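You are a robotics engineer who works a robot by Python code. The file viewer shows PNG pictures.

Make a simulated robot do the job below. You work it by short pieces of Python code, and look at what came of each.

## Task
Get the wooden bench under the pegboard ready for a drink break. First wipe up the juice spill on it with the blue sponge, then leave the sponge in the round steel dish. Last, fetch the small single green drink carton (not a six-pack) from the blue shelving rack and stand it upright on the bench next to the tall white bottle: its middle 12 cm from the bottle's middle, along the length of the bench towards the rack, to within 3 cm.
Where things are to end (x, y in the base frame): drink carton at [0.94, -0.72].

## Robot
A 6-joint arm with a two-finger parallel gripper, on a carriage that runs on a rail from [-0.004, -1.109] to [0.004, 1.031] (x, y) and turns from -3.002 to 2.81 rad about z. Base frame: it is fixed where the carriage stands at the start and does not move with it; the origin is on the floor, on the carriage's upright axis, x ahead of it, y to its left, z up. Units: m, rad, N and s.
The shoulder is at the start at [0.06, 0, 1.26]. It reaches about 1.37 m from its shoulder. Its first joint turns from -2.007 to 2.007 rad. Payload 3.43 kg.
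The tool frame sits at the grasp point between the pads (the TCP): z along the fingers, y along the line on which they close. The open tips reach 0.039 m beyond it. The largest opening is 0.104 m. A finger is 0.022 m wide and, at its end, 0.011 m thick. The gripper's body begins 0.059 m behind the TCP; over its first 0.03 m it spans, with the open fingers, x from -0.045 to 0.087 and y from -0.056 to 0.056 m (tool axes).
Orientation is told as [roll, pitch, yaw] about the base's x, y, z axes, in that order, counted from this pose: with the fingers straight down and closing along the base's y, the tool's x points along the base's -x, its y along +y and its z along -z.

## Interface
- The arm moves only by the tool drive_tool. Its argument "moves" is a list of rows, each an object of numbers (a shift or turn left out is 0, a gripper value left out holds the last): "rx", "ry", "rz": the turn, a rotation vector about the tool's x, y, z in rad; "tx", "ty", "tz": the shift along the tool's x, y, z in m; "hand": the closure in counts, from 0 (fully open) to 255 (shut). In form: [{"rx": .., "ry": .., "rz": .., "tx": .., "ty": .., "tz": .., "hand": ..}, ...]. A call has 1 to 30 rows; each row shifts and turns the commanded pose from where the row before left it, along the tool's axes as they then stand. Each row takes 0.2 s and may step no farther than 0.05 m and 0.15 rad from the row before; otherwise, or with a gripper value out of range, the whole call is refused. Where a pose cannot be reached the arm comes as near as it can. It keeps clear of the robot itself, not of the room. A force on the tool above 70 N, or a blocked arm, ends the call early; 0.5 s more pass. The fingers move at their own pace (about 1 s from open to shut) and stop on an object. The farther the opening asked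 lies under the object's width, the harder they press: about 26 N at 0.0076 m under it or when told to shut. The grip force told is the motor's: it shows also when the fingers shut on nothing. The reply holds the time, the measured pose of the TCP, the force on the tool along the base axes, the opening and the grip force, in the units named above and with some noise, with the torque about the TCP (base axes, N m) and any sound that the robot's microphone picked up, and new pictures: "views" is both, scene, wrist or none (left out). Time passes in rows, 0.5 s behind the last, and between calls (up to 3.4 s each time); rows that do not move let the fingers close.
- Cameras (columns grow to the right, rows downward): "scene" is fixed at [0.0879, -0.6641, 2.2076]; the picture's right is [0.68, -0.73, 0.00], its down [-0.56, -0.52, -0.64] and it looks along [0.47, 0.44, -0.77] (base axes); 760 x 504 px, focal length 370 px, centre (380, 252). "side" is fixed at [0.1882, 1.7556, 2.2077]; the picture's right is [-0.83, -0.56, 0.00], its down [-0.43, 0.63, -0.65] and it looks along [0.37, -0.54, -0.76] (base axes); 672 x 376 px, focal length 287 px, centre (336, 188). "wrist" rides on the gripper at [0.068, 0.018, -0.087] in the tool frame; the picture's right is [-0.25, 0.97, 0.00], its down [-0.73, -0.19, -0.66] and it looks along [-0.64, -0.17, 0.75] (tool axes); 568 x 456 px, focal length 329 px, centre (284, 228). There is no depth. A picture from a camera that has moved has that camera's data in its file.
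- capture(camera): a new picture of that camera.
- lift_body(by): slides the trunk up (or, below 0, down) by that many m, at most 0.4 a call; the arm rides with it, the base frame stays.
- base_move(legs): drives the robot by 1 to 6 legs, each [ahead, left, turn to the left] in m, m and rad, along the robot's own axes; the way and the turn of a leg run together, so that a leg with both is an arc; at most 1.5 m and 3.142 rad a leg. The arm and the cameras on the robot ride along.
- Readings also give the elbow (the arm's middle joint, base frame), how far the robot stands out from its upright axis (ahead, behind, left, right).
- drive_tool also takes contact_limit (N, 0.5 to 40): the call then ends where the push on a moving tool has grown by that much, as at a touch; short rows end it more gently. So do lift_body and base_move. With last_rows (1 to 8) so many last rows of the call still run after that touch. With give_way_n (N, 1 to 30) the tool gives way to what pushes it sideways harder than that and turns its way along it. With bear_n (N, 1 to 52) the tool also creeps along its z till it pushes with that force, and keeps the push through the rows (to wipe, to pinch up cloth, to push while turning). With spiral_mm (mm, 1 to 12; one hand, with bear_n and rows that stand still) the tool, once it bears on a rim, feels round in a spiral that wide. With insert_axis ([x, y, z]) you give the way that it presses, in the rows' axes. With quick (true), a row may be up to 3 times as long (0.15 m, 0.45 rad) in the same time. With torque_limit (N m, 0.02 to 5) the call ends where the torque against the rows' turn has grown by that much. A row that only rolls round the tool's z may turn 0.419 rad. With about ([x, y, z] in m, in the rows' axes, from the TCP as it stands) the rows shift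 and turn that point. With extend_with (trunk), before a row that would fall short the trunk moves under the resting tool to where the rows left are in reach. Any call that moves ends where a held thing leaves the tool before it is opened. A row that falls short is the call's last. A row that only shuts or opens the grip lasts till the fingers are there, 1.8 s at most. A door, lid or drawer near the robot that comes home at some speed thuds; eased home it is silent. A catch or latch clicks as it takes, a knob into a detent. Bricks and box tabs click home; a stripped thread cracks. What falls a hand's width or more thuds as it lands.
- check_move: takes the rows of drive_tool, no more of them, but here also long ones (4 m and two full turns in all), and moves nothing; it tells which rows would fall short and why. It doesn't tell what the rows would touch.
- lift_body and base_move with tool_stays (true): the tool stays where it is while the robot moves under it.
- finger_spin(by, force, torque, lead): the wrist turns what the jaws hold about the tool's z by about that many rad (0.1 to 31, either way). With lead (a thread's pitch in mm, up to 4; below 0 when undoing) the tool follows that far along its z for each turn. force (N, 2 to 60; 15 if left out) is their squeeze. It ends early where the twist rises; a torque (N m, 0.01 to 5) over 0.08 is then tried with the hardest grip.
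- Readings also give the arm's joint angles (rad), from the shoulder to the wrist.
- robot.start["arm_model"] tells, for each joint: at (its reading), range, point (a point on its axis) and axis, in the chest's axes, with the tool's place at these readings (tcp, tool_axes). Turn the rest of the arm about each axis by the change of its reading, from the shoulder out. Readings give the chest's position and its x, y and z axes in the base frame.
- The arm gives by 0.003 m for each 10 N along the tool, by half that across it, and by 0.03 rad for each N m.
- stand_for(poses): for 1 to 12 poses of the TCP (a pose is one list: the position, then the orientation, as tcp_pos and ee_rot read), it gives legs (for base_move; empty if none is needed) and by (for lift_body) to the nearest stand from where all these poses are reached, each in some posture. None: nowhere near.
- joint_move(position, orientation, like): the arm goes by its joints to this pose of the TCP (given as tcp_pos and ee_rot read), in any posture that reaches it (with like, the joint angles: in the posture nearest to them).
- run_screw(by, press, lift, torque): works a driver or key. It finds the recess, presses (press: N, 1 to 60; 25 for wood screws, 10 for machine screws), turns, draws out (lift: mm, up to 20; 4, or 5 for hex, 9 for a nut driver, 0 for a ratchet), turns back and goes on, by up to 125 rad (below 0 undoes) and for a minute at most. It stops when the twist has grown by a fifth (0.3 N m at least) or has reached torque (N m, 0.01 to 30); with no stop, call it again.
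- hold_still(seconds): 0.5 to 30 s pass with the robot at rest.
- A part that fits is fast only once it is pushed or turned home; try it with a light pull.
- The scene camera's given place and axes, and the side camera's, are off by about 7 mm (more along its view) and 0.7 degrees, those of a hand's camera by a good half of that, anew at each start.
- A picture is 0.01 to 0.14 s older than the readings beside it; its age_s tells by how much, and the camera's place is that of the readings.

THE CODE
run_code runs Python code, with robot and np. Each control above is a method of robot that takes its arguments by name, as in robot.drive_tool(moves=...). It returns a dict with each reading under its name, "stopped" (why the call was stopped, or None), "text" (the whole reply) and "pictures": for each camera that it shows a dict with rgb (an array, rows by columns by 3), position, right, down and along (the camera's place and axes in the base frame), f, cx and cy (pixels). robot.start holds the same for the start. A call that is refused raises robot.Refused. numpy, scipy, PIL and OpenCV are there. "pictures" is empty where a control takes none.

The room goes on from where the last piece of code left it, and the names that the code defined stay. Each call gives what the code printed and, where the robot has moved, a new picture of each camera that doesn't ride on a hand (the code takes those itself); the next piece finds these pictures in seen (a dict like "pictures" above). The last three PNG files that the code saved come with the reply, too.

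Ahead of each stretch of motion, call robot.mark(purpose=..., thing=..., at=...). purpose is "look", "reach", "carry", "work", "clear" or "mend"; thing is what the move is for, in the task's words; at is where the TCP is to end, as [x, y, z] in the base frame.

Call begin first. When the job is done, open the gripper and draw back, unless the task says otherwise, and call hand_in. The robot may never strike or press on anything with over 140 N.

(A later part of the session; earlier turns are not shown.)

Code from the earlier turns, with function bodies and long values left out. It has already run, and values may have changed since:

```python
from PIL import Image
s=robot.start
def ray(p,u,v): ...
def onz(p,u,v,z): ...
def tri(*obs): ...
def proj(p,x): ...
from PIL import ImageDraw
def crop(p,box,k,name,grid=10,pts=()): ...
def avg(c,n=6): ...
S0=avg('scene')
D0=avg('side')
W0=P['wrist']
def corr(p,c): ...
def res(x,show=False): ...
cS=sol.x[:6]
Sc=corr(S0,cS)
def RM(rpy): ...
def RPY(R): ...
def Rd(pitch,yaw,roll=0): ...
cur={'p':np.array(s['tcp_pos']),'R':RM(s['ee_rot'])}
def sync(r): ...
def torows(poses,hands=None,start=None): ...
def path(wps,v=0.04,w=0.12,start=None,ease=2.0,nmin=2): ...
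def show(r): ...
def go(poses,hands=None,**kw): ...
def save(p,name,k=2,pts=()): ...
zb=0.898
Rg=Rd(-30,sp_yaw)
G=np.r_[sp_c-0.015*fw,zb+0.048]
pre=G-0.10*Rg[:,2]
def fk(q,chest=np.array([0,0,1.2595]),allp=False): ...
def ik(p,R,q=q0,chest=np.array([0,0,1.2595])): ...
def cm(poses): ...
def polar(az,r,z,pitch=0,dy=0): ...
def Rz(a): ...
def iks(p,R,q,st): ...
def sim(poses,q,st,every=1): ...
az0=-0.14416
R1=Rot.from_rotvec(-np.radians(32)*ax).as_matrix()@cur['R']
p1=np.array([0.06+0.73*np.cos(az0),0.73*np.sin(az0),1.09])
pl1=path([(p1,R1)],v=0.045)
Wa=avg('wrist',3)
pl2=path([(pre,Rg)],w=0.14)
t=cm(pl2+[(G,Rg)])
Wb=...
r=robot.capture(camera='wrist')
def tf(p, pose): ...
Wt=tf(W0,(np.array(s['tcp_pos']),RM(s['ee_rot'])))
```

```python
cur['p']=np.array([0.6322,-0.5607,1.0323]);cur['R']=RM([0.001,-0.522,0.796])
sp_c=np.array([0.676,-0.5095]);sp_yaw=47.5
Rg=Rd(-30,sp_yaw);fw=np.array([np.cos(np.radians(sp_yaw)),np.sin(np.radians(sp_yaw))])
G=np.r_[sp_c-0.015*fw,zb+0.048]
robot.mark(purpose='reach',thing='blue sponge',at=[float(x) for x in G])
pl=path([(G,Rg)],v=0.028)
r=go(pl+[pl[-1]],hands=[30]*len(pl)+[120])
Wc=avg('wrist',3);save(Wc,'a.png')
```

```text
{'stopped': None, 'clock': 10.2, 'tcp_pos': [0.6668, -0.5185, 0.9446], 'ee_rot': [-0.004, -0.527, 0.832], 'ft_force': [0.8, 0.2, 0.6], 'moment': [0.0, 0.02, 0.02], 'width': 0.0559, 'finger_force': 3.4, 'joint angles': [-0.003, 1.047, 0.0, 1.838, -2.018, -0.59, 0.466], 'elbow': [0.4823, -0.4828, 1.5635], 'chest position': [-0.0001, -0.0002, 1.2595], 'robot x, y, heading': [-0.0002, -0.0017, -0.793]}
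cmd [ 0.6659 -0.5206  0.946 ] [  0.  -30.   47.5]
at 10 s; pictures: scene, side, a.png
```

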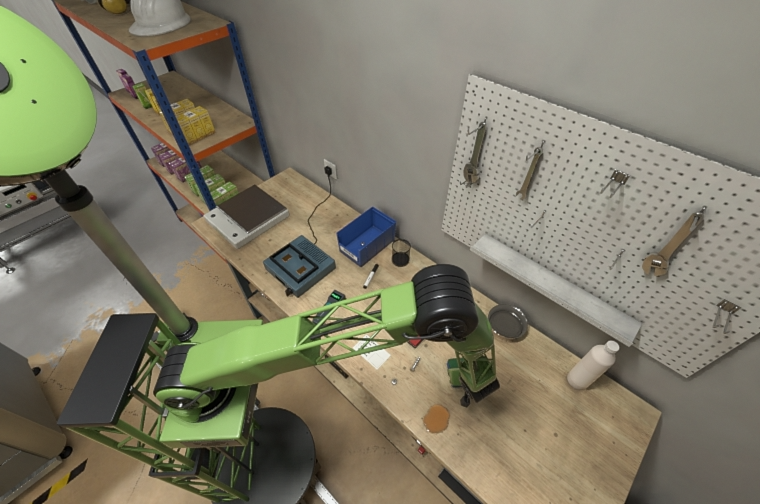

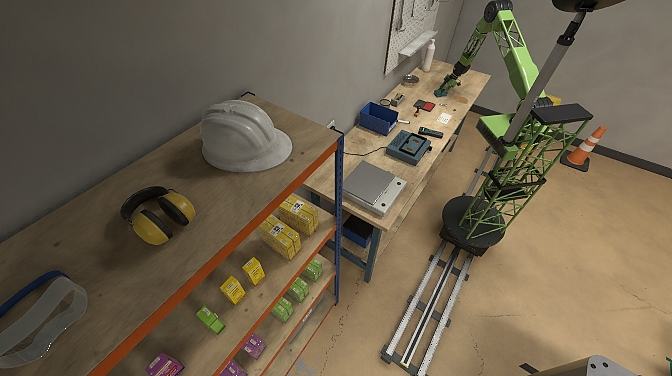

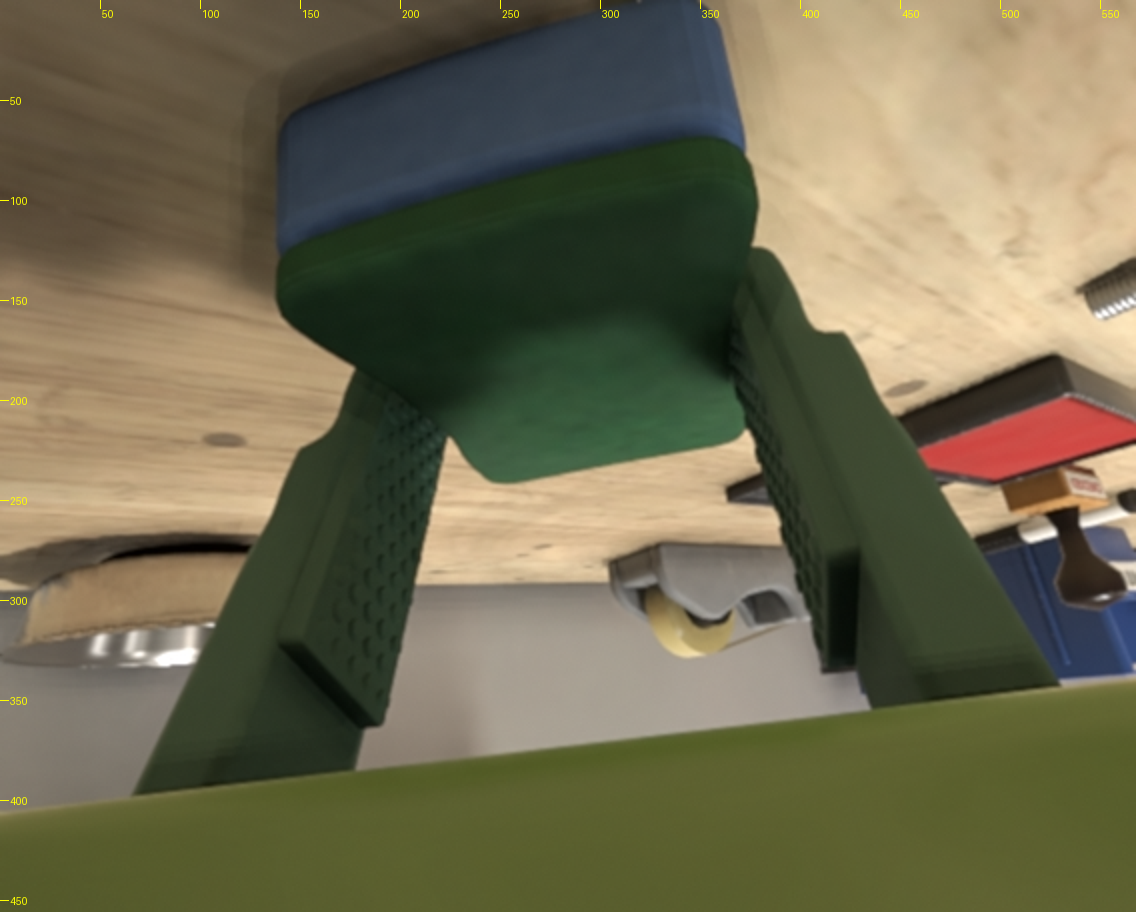

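```python
r=go([(cur['p'],cur['R'])],hands=[150])
Wc=avg('wrist',3);save(Wc,'a.png')
import cv2
def spillmask(p,box=(405,390,470,450)):
    im=p['rgb'].astype(float);sat=(im[...,0]-im[...,2])/(im[...,0]+1)
    m=np.zeros(sat.shape,np.uint8);m[box[1]:box[3],box[0]:box[2]]=(sat>0.47)[box[1]:box[3],box[0]:box[2]]
    return m
m=spillmask(S0);vs,us=np.nonzero(m)
pts=np.array([onz(Sc,u+.5,v+.5,zb) for u,v in zip(us,vs)]);print(len(pts),pts.min(0),pts.max(0),pts.mean(0))
def topdown(p,x0,x1,y0,y1,z,name=None,k=2000):
    xs=np.arange(x1,x0,-1/k);ys=np.arange(y1,y0,-1/k);X,Y=np.meshgrid(xs,ys,indexing='ij')
    d=np.stack([X,Y,np.full_like(X,z)],-1)-p['position'];w=d@p['along']
    u=p['cx']+p['f']*(d@p['right'])/w-.5;v=p['cy']+p['f']*(d@p['down'])/w-.5
    o=cv2.remap(p['rgb'],u.astype('f4'),v.astype('f4'),cv2.INTER_CUBIC);im=Image.fromarray(o);dr=ImageDraw.Draw(im)
    for x in np.arange(np.ceil(x0/.05)*.05,x1,.05): dr.line([(0,(x1-x)*k),(10,(x1-x)*k)],fill='red');dr.text((12,(x1-x)*k-5),'%.2f'%x,fill='red')
    for y in np.arange(np.ceil(y0/.05)*.05,y1,.05): dr.line([((y1-y)*k,0),((y1-y)*k,10)],fill='red');dr.text(((y1-y)*k-12,12),'%.2f'%y,fill='red')
    if name: im.save(name)
    return im
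topdown(Sc,0.38,0.78,-0.75,-0.3,zb,'b.png')
```

```text
{'stopped': None, 'clock': 11.0, 'tcp_pos': [0.6652, -0.5177, 0.945], 'ee_rot': [-0.004, -0.527, 0.832], 'ft_force': [-0.7, 0.0, 0.6], 'moment': [0.03, -0.04, -0.03], 'width': 0.0434, 'finger_force': 5.5, 'joint angles': [-0.003, 1.047, 0.0, 1.84, -2.016, -0.59, 0.464], 'elbow': [0.4782, -0.4826, 1.5647], 'chest position': [-0.0001, -0.0002, 1.2595], 'robot x, y, heading': [-0.0002, -0.0017, -0.793]}
cmd [ 0.6659 -0.5206  0.946 ] [  0.  -30.   47.5]
520 [ 0.3876 -0.5889  0.898 ] [ 0.5489 -0.5159  0.898 ] [ 0.4982 -0.5518  0.898 ]
at 11 s; pictures: scene, side, a.png, b.png
```

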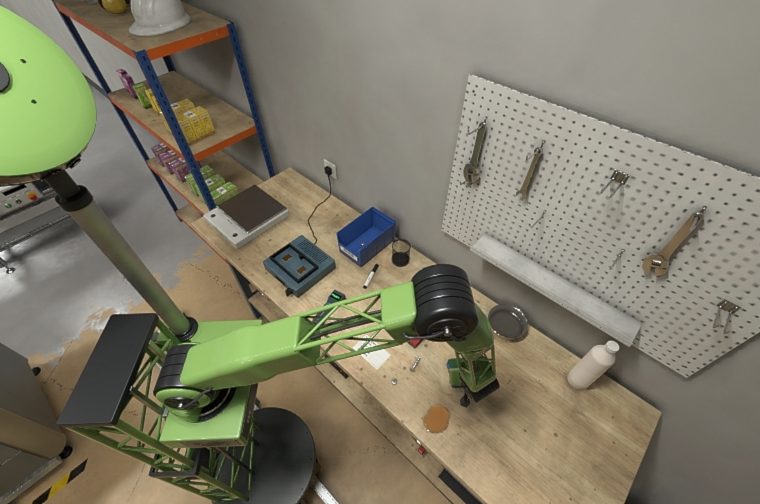

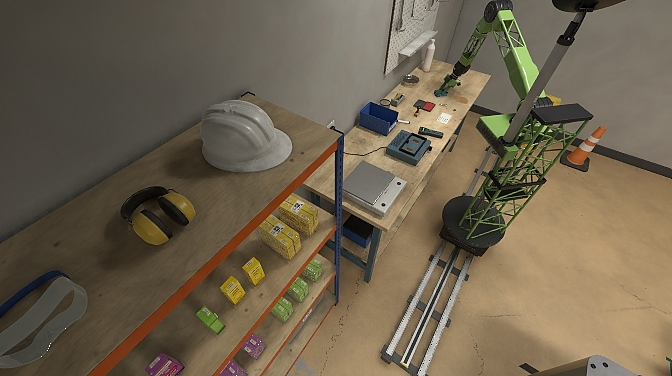

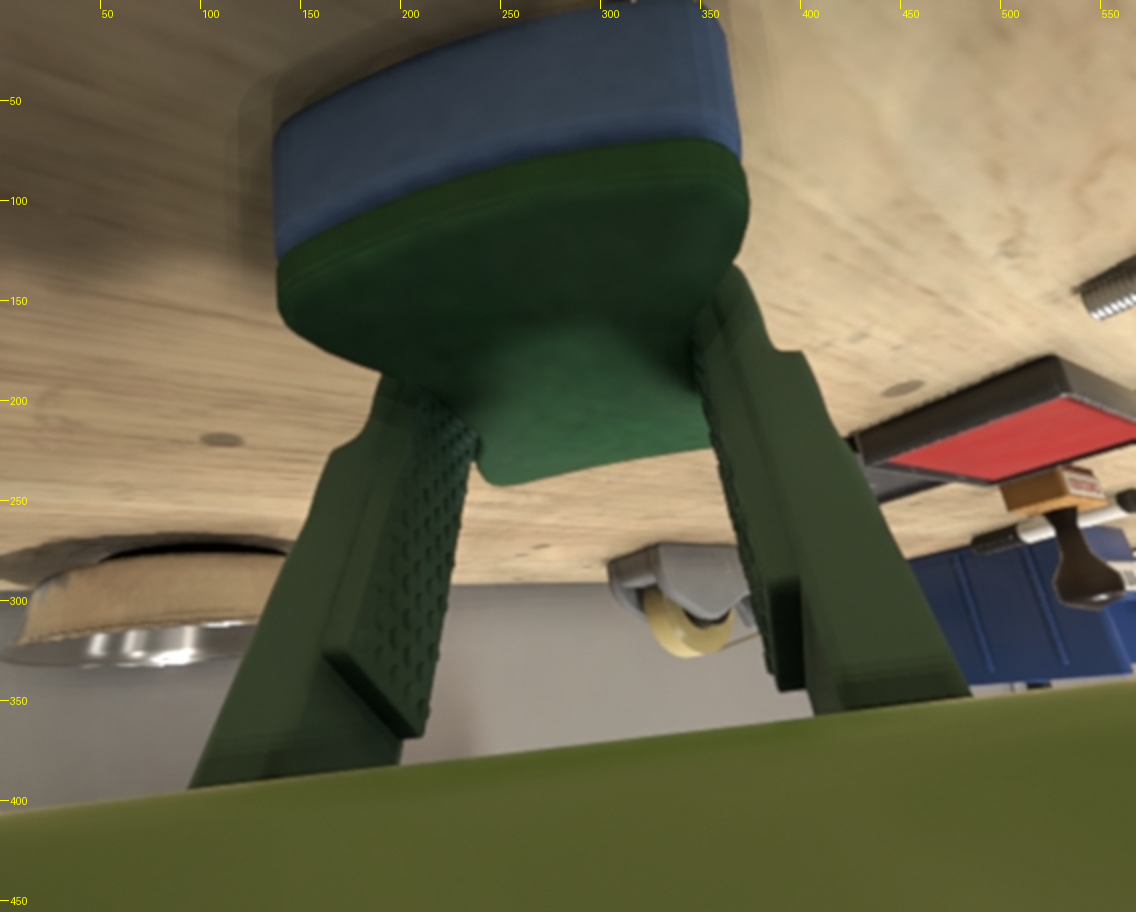

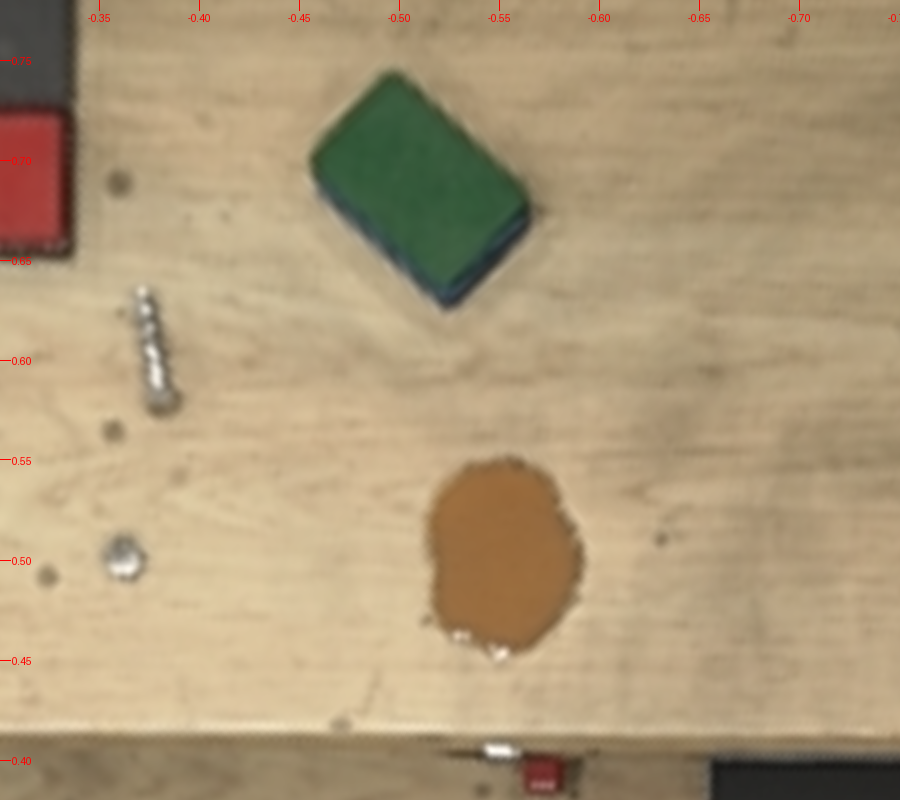

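```python
sync(r)
Rw=Rd(-30,0);zt=0.945
A=np.array([0.506,-0.472,zt+0.008])
robot.mark(purpose='carry',thing='blue sponge',at=[0.506,-0.472,0.942])
pl=path([(cur['p']+[-0.015,0.004,0.025],Rd(-30,44)),([0.53,-0.476,zt+0.028],Rd(-30,5)),(A,Rw)],v=0.04,w=0.13)
t=cm(pl+[(np.array([0.506,-0.635,zt]),Rw),(np.array([0.468,-0.635,zt]),Rw),(np.array([0.468,-0.47,zt]),Rw)]);print(t)
if 'every row' in t:
    r=go(pl)
    r=robot.drive_tool(moves=torows([(A-[0,0,0.003*i],Rw) for i in (1,2,3,4)]+[(A-[0,0,0.012],Rw)]*2),contact_limit=5);show(r)
    if r['stopped']: sync(r)
    else: cur['p']=A-[0,0,0.012]
    Wd=avg('wrist',3);save(Wd,'a.png')
```

```text
every row is in reach
{'stopped': None, 'clock': 13.4, 'tcp_pos': [0.5071, -0.4737, 0.9562], 'ee_rot': [0.001, -0.521, 0.006], 'ft_force': [0.3, 0.4, 0.3], 'moment': [0.05, 0.01, 0.02], 'width': 0.0445, 'finger_force': 5.1, 'joint angles': [0.086, 0.984, 0.0, 2.344, -0.684, -0.654, -0.239], 'elbow': [0.4254, -0.5081, 1.6009], 'chest position': [-0.0, -0.0003, 1.2595], 'robot x, y, heading': [-0.0002, -0.0017, -0.793]}
cmd [ 0.506 -0.472  0.953] [ -0. -30.   0.]
{'stopped': None, 'clock': 14.7, 'tcp_pos': [0.506, -0.4769, 0.943], 'ee_rot': [0.001, -0.521, 0.006], 'ft_force': [0.7, 0.7, 1.5], 'moment': [0.0, -0.01, -0.04], 'width': 0.0445, 'finger_force': 5.4, 'joint angles': [0.089, 1.007, 0.0, 2.335, -0.679, -0.665, -0.253], 'elbow': [0.4267, -0.5131, 1.5902], 'chest position': [-0.0, -0.0001, 1.2595], 'robot x, y, heading': [-0.0002, -0.0017, -0.793]}
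at 15 s; pictures: scene, side, a.png
```

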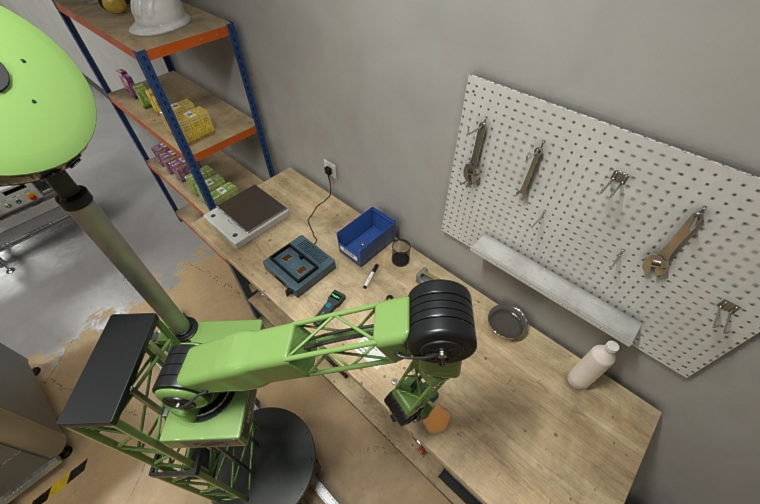

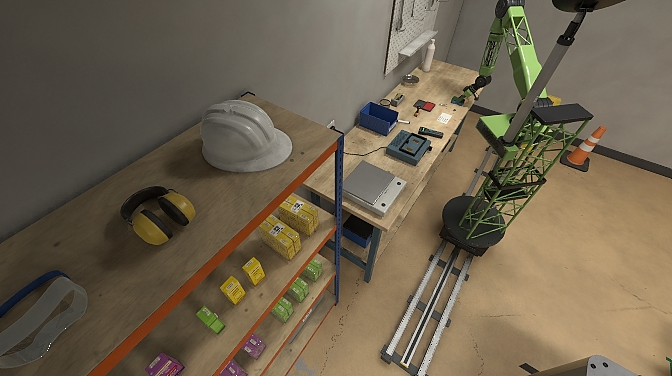

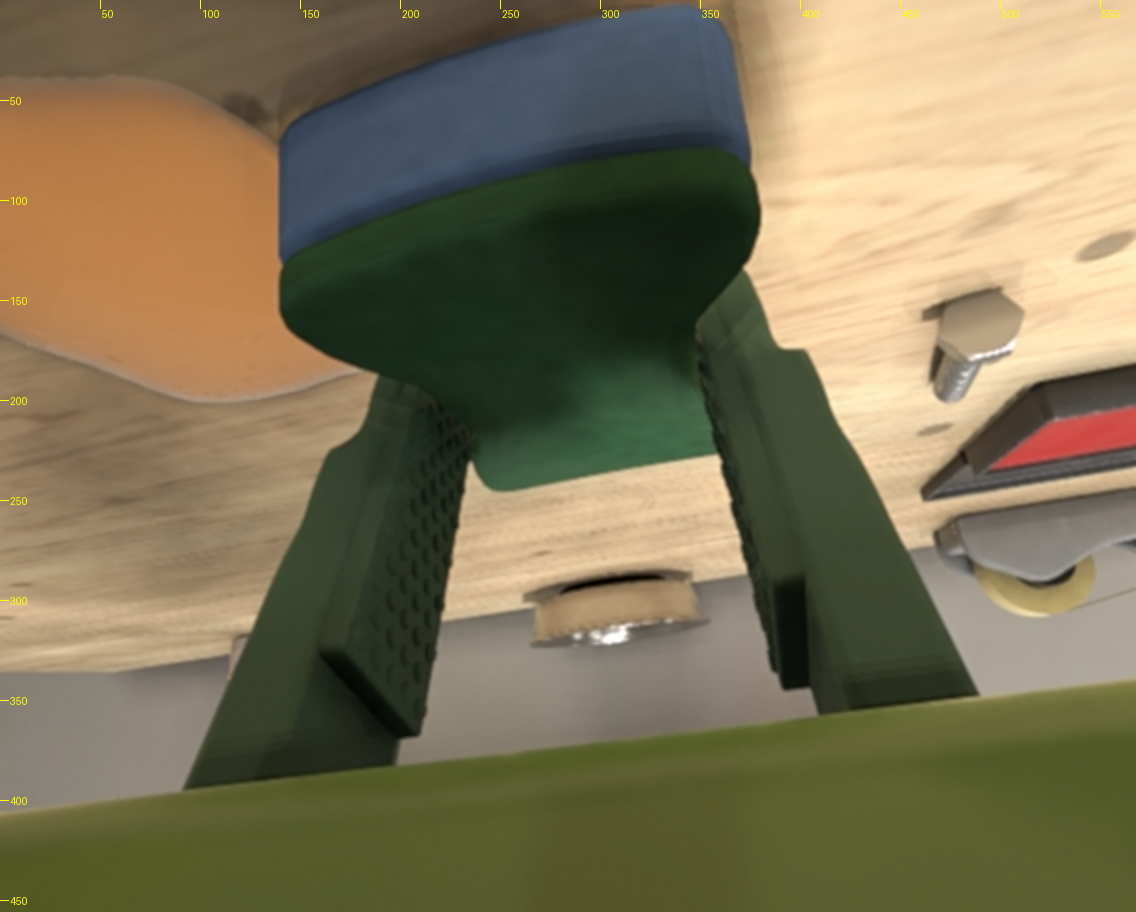

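```python
robot.mark(purpose='work',thing='juice spill',at=[0.506,-0.632,0.939])
zw=0.939
pl=[(np.array([0.506,-0.474,zw]),Rw)]
pl+=path([([0.506,-0.628,zw],Rw)],v=0.011,start=pl[0],ease=1)
r=go(pl)
We=avg('wrist',3);save(We,'a.png')
S1=avg('scene');topdown(corr(S1,cS),0.38,0.78,-0.75,-0.3,zb,'b.png')
```

```text
{'stopped': None, 'clock': 18.5, 'tcp_pos': [0.5067, -0.6298, 0.9428], 'ee_rot': [0.003, -0.521, 0.006], 'ft_force': [0.1, 1.9, 1.8], 'moment': [0.0, -0.04, 0.0], 'width': 0.0445, 'finger_force': 5.4, 'joint angles': [0.23, 1.014, 0.0, 2.058, -1.143, -0.489, 0.127], 'elbow': [0.3591, -0.5626, 1.5845], 'chest position': [-0.0, -0.0002, 1.2595], 'robot x, y, heading': [-0.0002, -0.0017, -0.793]}
cmd [ 0.506 -0.628  0.939] [  0. -30.   0.]
at 18 s; pictures: scene, side, a.png, b.png
```

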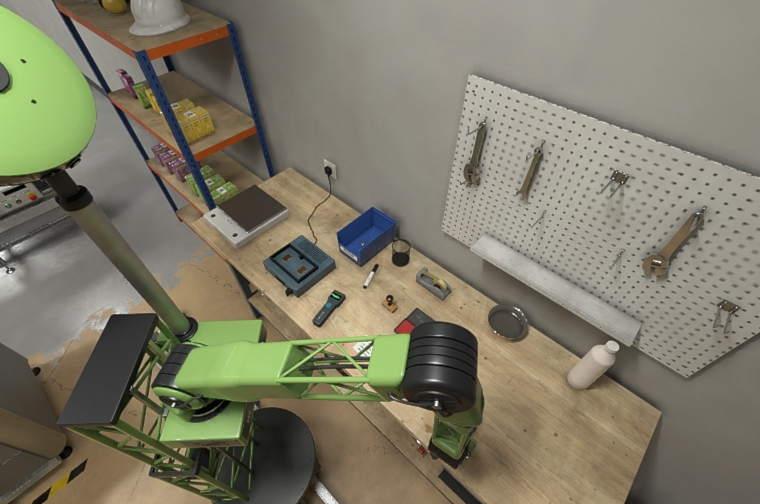

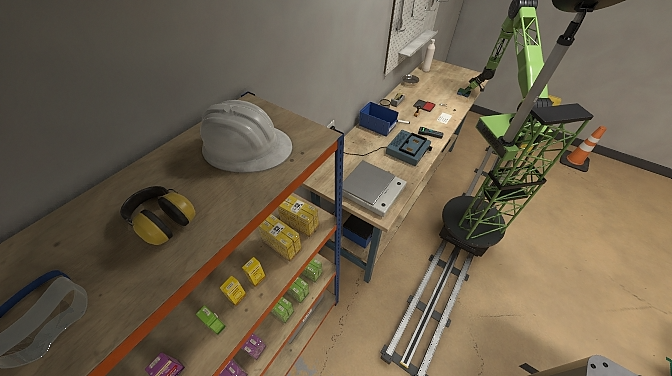

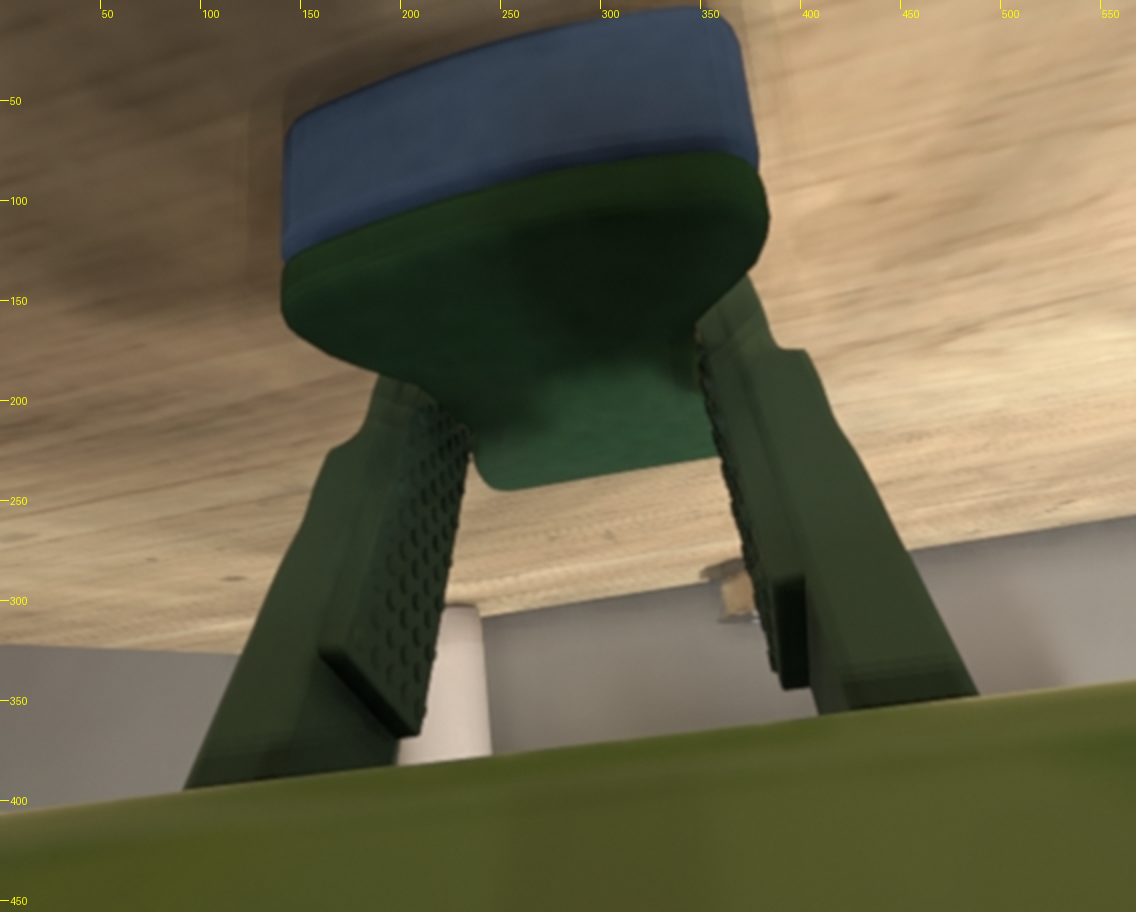

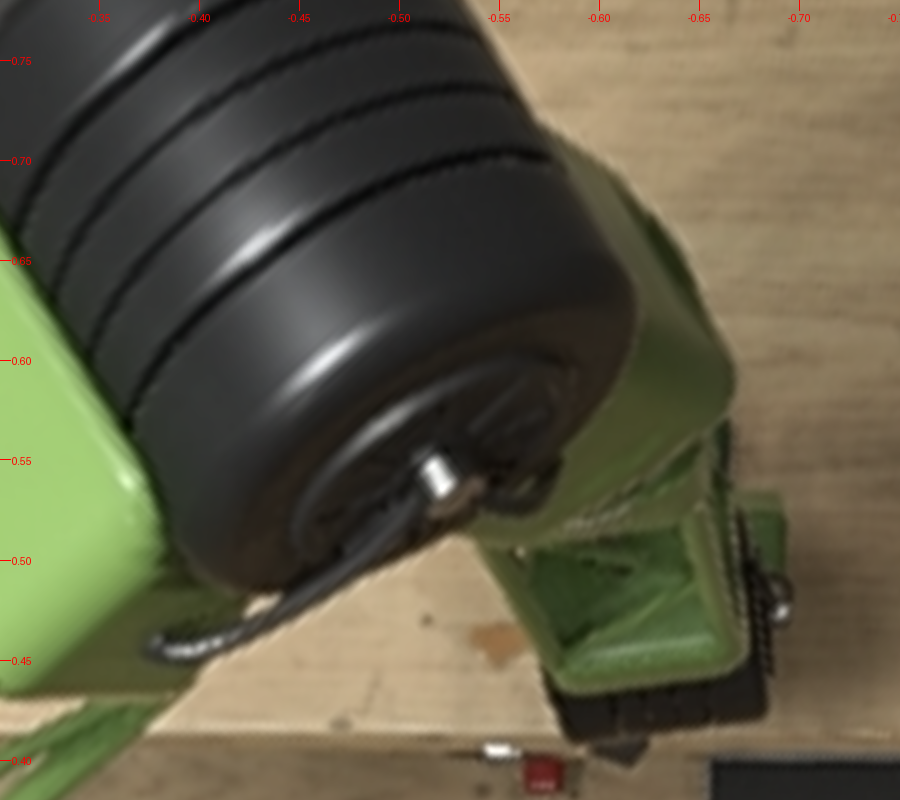

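```python
robot.mark(purpose='work',thing='juice spill',at=[0.464,-0.478,0.94])
zw=0.938
pl=path([([0.475,-0.626,zw],Rw),([0.464,-0.605,zw],Rw),([0.464,-0.478,zw+0.0005],Rw)],v=0.011,ease=1)
print(len(pl),cm(pl))
r=go(pl)
Wf=avg('wrist',3);save(Wf,'a.png')
S1=avg('scene');topdown(corr(S1,cS),0.38,0.78,-0.75,-0.3,zb,'b.png')
```

```text
18 every row is in reach
{'stopped': None, 'clock': 22.5, 'tcp_pos': [0.4651, -0.4811, 0.9413], 'ee_rot': [-0.004, -0.522, 0.007], 'ft_force': [-0.2, -1.5, 2.5], 'moment': [-0.08, -0.01, -0.01], 'width': 0.0445, 'finger_force': 5.9, 'joint angles': [0.152, 1.014, 0.0, 2.379, -0.681, -0.698, -0.328], 'elbow': [0.4037, -0.539, 1.5841], 'chest position': [-0.0001, -0.0003, 1.2595], 'robot x, y, heading': [-0.0002, -0.0017, -0.793]}
cmd [ 0.464  -0.478   0.9385] [  0. -30.   0.]
at 22 s; pictures: scene, side, a.png, b.png
```

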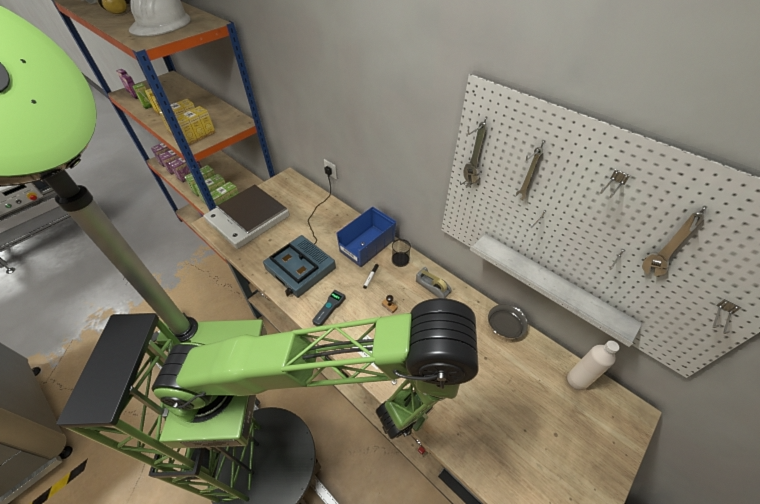

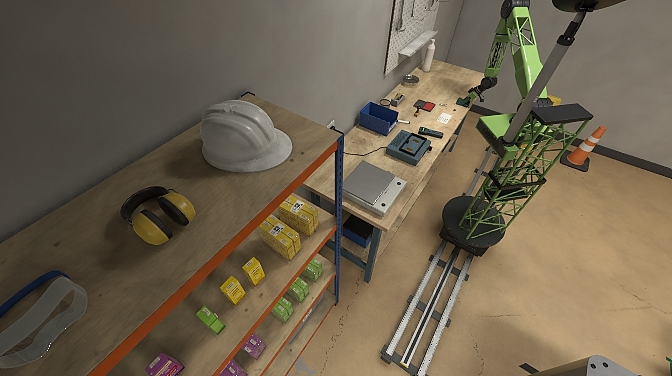

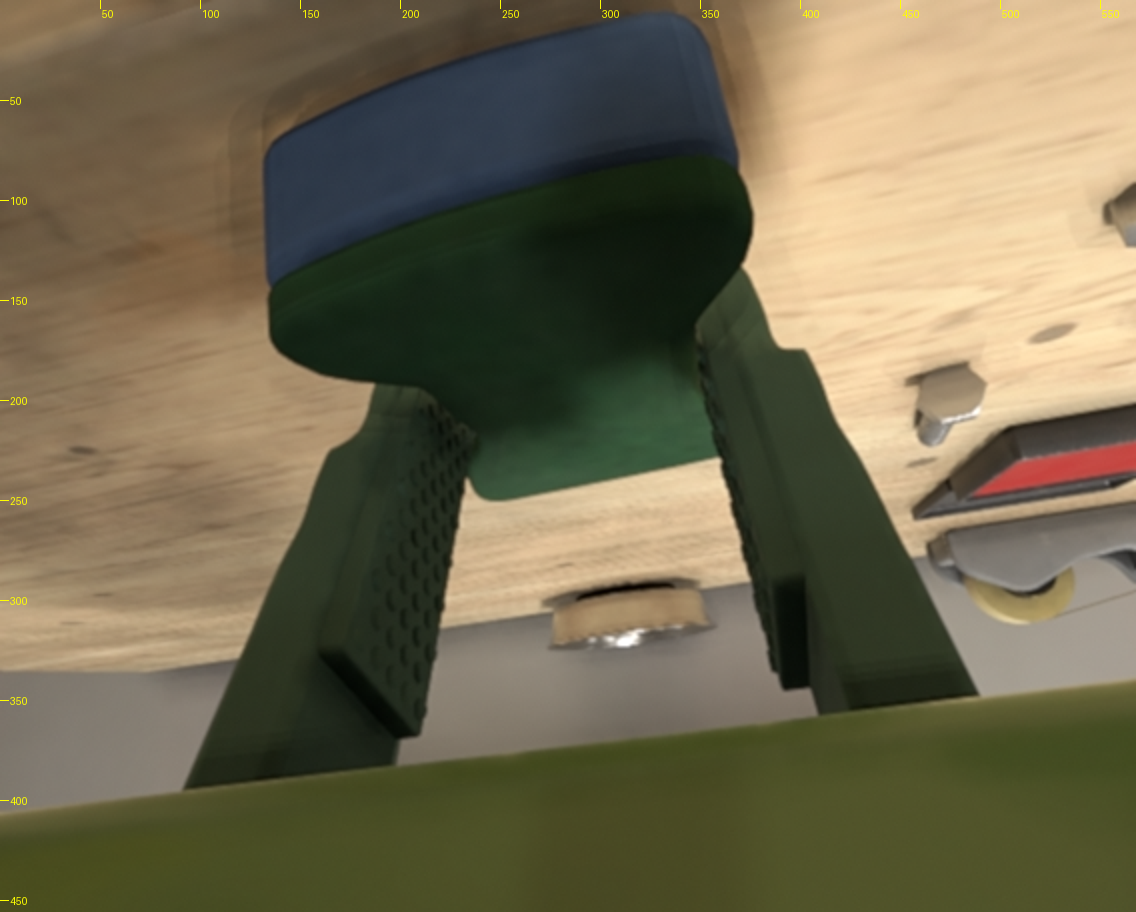

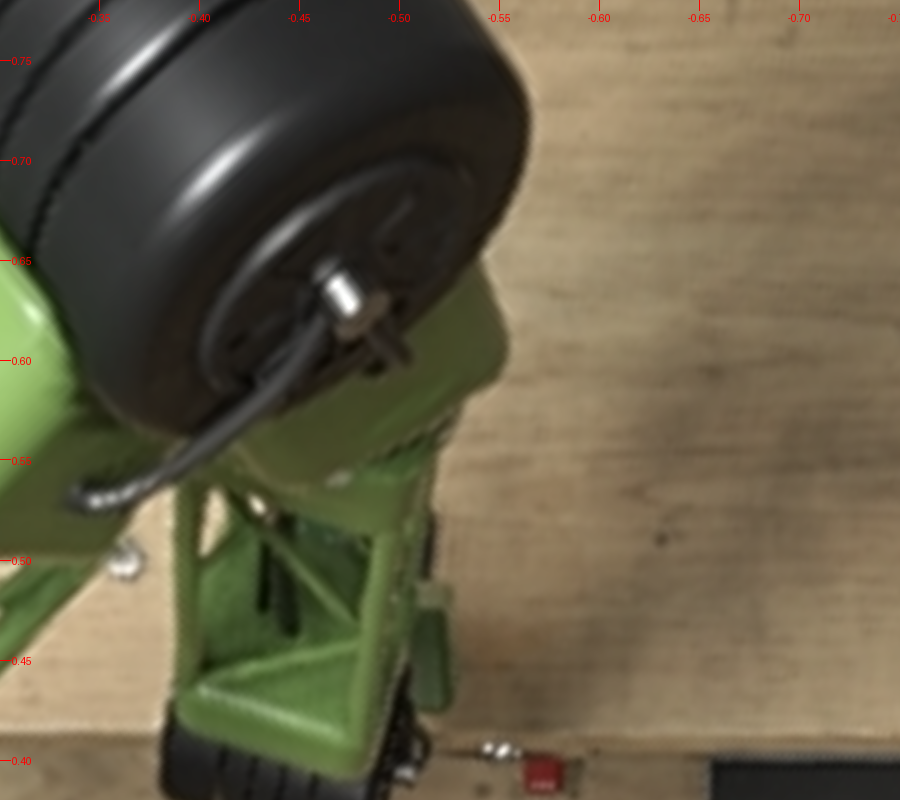

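```python
def redness(p):
    im=cv2.GaussianBlur(p['rgb'].astype('f4'),(0,0),1.0)+1
    return np.log(im[...,0]/im[...,1])+0.5*np.log(im[...,1]/im[...,2])
def redpic(p,lo=0.2,hi=0.5):
    q=dict(p);g=np.clip((redness(p)-lo)/(hi-lo),0,1)*255;q['rgb']=np.repeat(g.astype(np.uint8)[...,None],3,2);return q
Wf=avg('wrist',8)
topdown(redpic(Wf),0.38,0.68,-0.75,-0.4,zb,'a.png',k=2500)
topdown(redpic(corr(S1,cS)),0.38,0.68,-0.75,-0.4,zb,'b.png',k=2500)
topdown(Wf,0.38,0.68,-0.75,-0.4,zb,'c.png',k=2500)
```

```text
at 22 s; pictures: a.png, b.png, c.png
```

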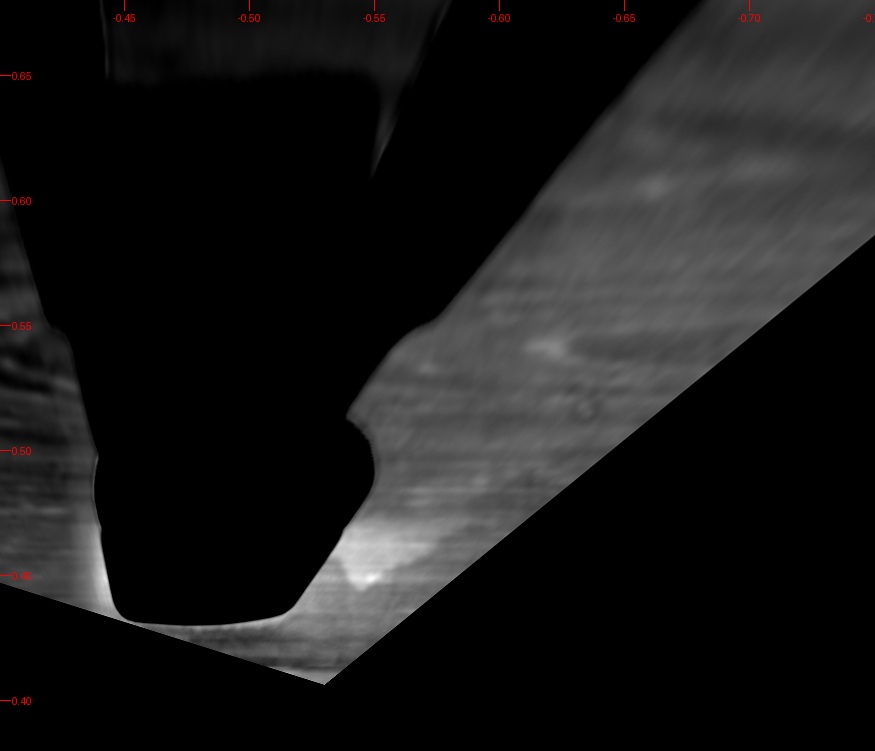

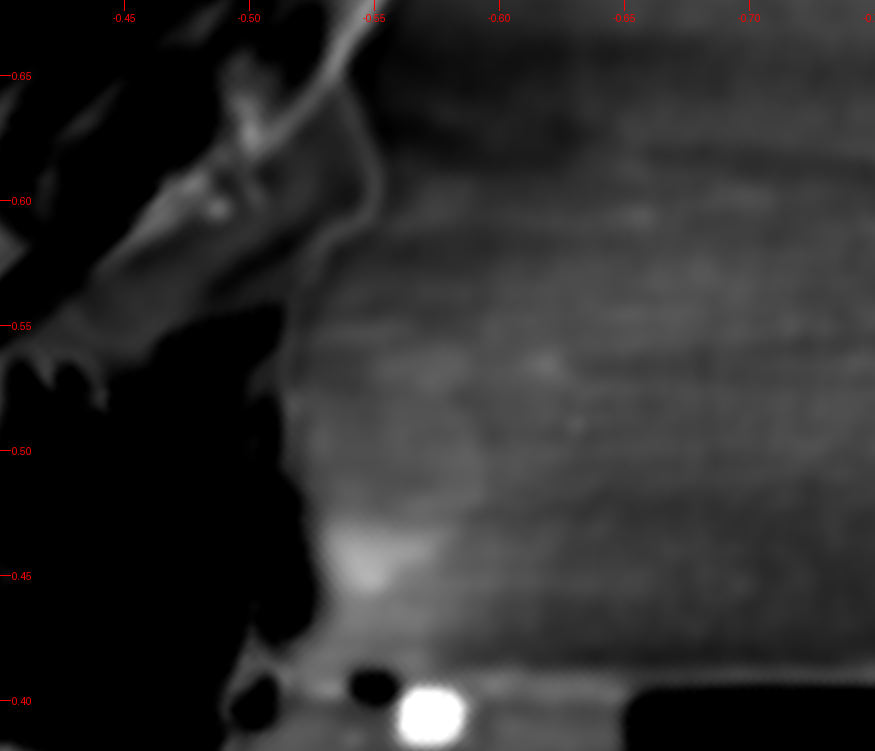

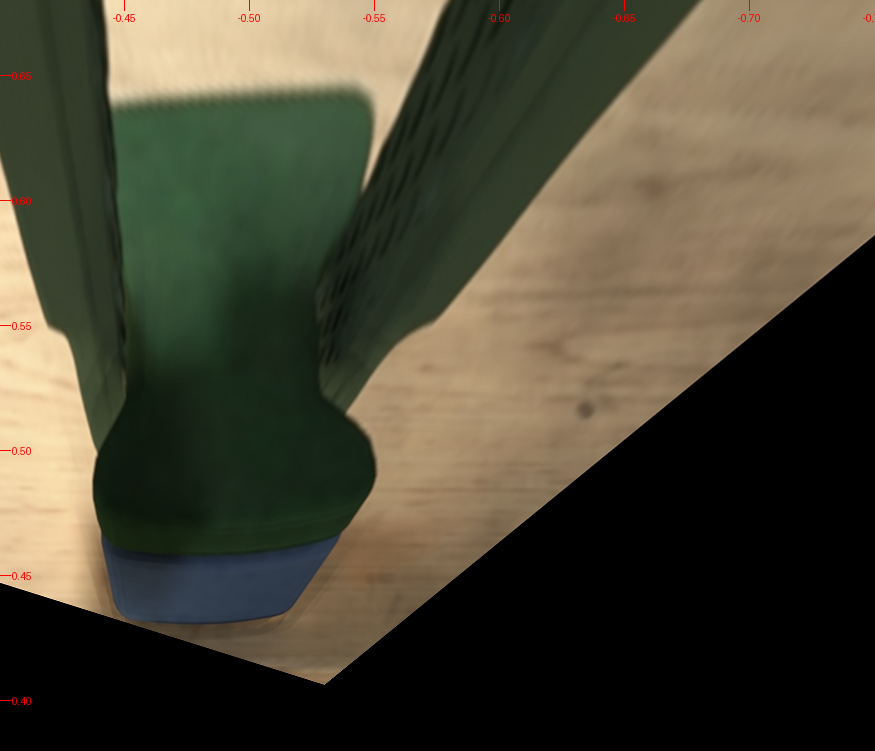

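```python
robot.mark(purpose='work',thing='juice spill',at=[0.504,-0.48,0.94])
zw=0.9375
pl=path([([0.457,-0.51,zw],Rw),([0.457,-0.595,zw],Rw),([0.48,-0.622,zw],Rw),([0.504,-0.595,zw],Rw),([0.504,-0.48,zw+0.0005],Rw)],v=0.0115,ease=1)
print(len(pl),cm(pl[:30]))
r=go(pl)
Wf=avg('wrist',8);S1=avg('scene')
topdown(redpic(Wf),0.38,0.68,-0.75,-0.4,zb,'a.png',k=2500)
topdown(redpic(corr(S1,cS)),0.38,0.68,-0.75,-0.4,zb,'b.png',k=2500)
save(Wf,'c.png')
```

```text
28 every row is in reach
{'stopped': None, 'clock': 28.5, 'tcp_pos': [0.5045, -0.4842, 0.9414], 'ee_rot': [-0.004, -0.522, 0.005], 'ft_force': [-1.4, -1.9, 3.7], 'moment': [-0.11, 0.01, 0.0], 'width': 0.0445, 'finger_force': 6.0, 'joint angles': [0.099, 1.011, 0.0, 2.325, -0.686, -0.658, -0.253], 'elbow': [0.4234, -0.5178, 1.5886], 'chest position': [-0.0003, -0.0003, 1.2595], 'robot x, y, heading': [-0.0002, -0.0017, -0.793]}
cmd [ 0.504 -0.48   0.938] [  0. -30.   0.]
at 28 s; pictures: scene, side, a.png, b.png, c.png
```

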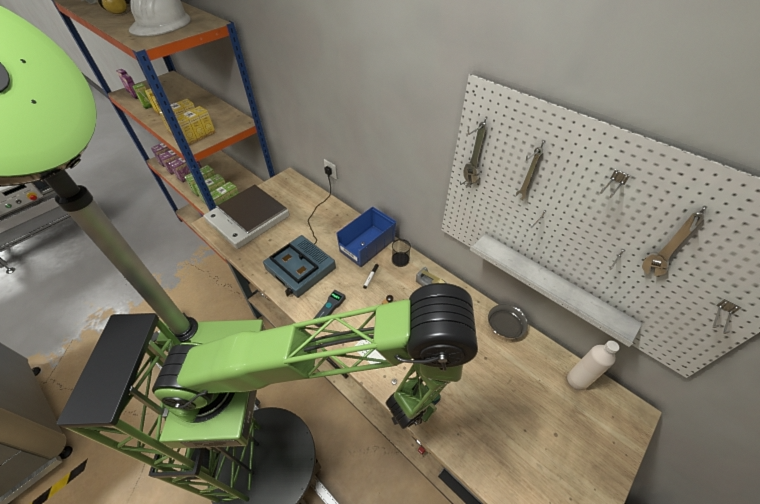

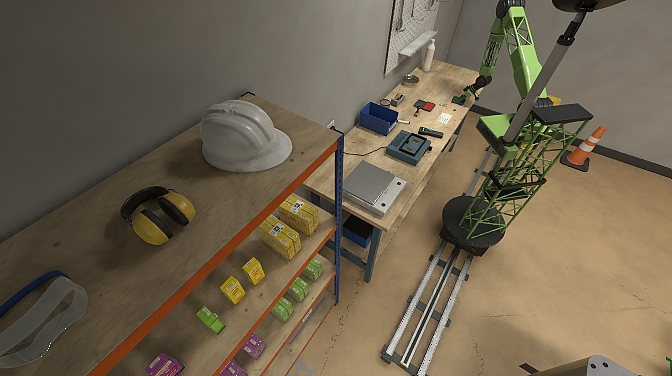

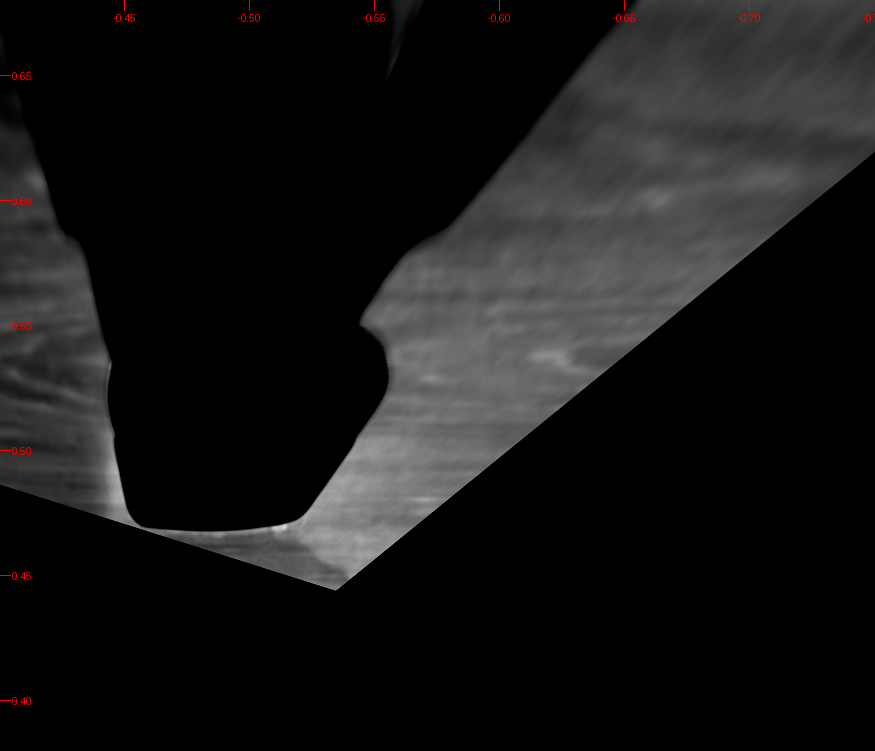

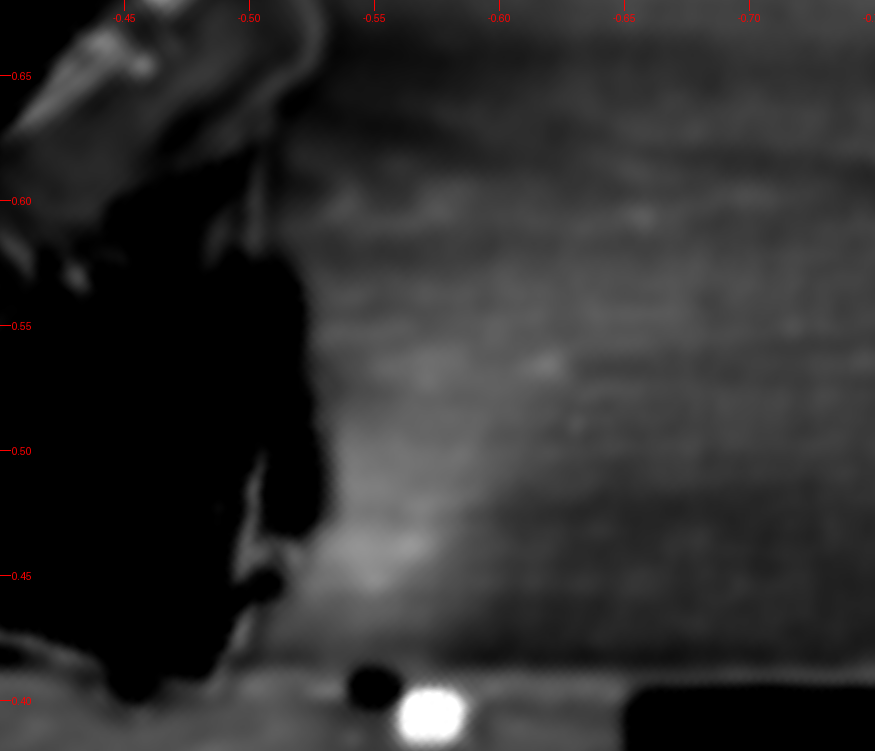

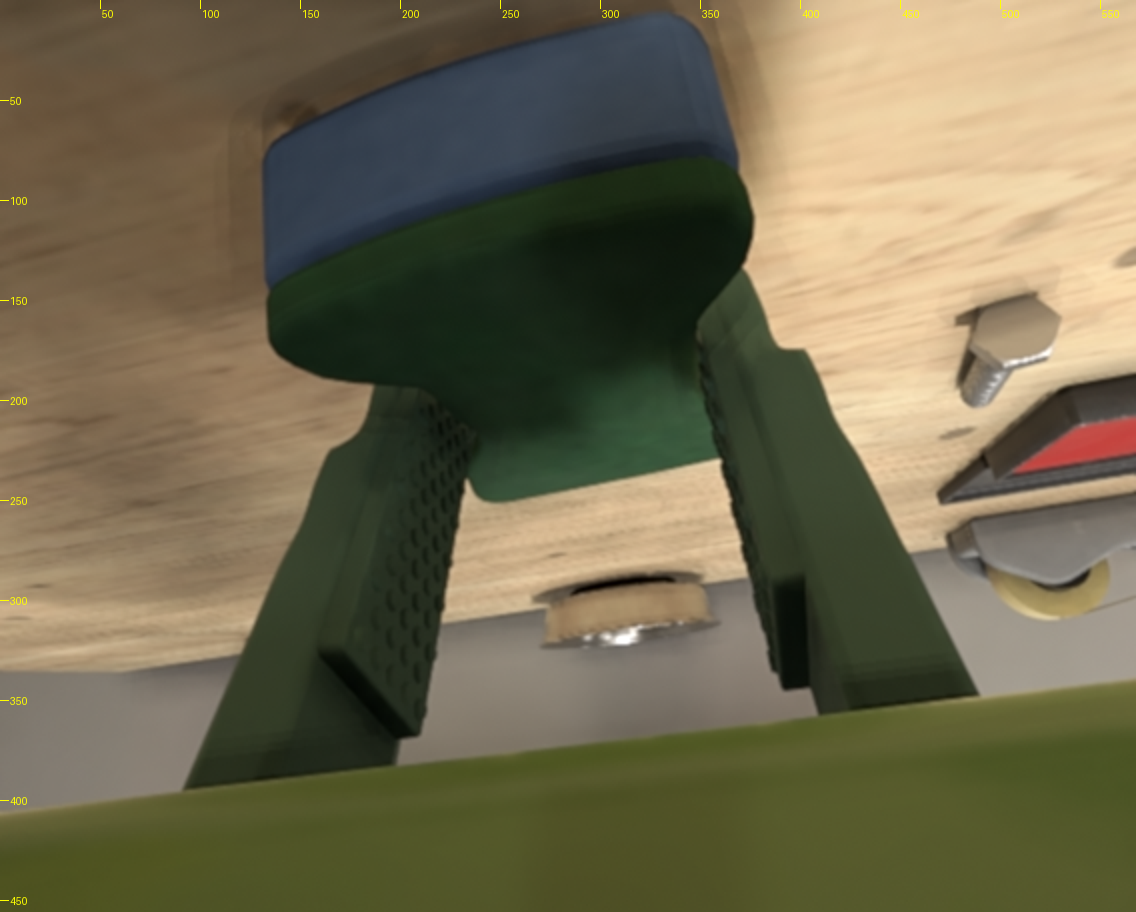

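```python
a=topdown(redpic(We,0.15,0.45),0.40,0.62,-0.70,-0.42,zb,k=2500)
b=topdown(redpic(Wd,0.15,0.75),0.40,0.62,-0.70,-0.42,zb,k=2500)
c=topdown(redpic(Wf,0.25,0.42),0.40,0.62,-0.70,-0.42,zb,k=2500)
d=topdown(redpic(Sc,0.15,0.45),0.40,0.62,-0.70,-0.42,zb,k=2500)
o=Image.new('RGB',(a.width*2,a.height*2))
for i,x in enumerate((a,b,c,d)):o.paste(x,((i%2)*a.width,(i//2)*a.height))
o.save('a.png')
D1=avg('side',10)
x=Image.fromarray(D1['rgb']).crop((435,80,485,120)).resize((750,600),Image.BICUBIC);y=Image.fromarray(D0['rgb']).crop((435,80,485,120)).resize((750,600),Image.BICUBIC)
o=Image.new('RGB',(1500,600));o.paste(y,(0,0));o.paste(x,(750,0));o.save('b.png')
crop(S1,(400,385,480,460),10,'c.png')
```

```text
at 28 s; pictures: a.png, b.png, c.png
```

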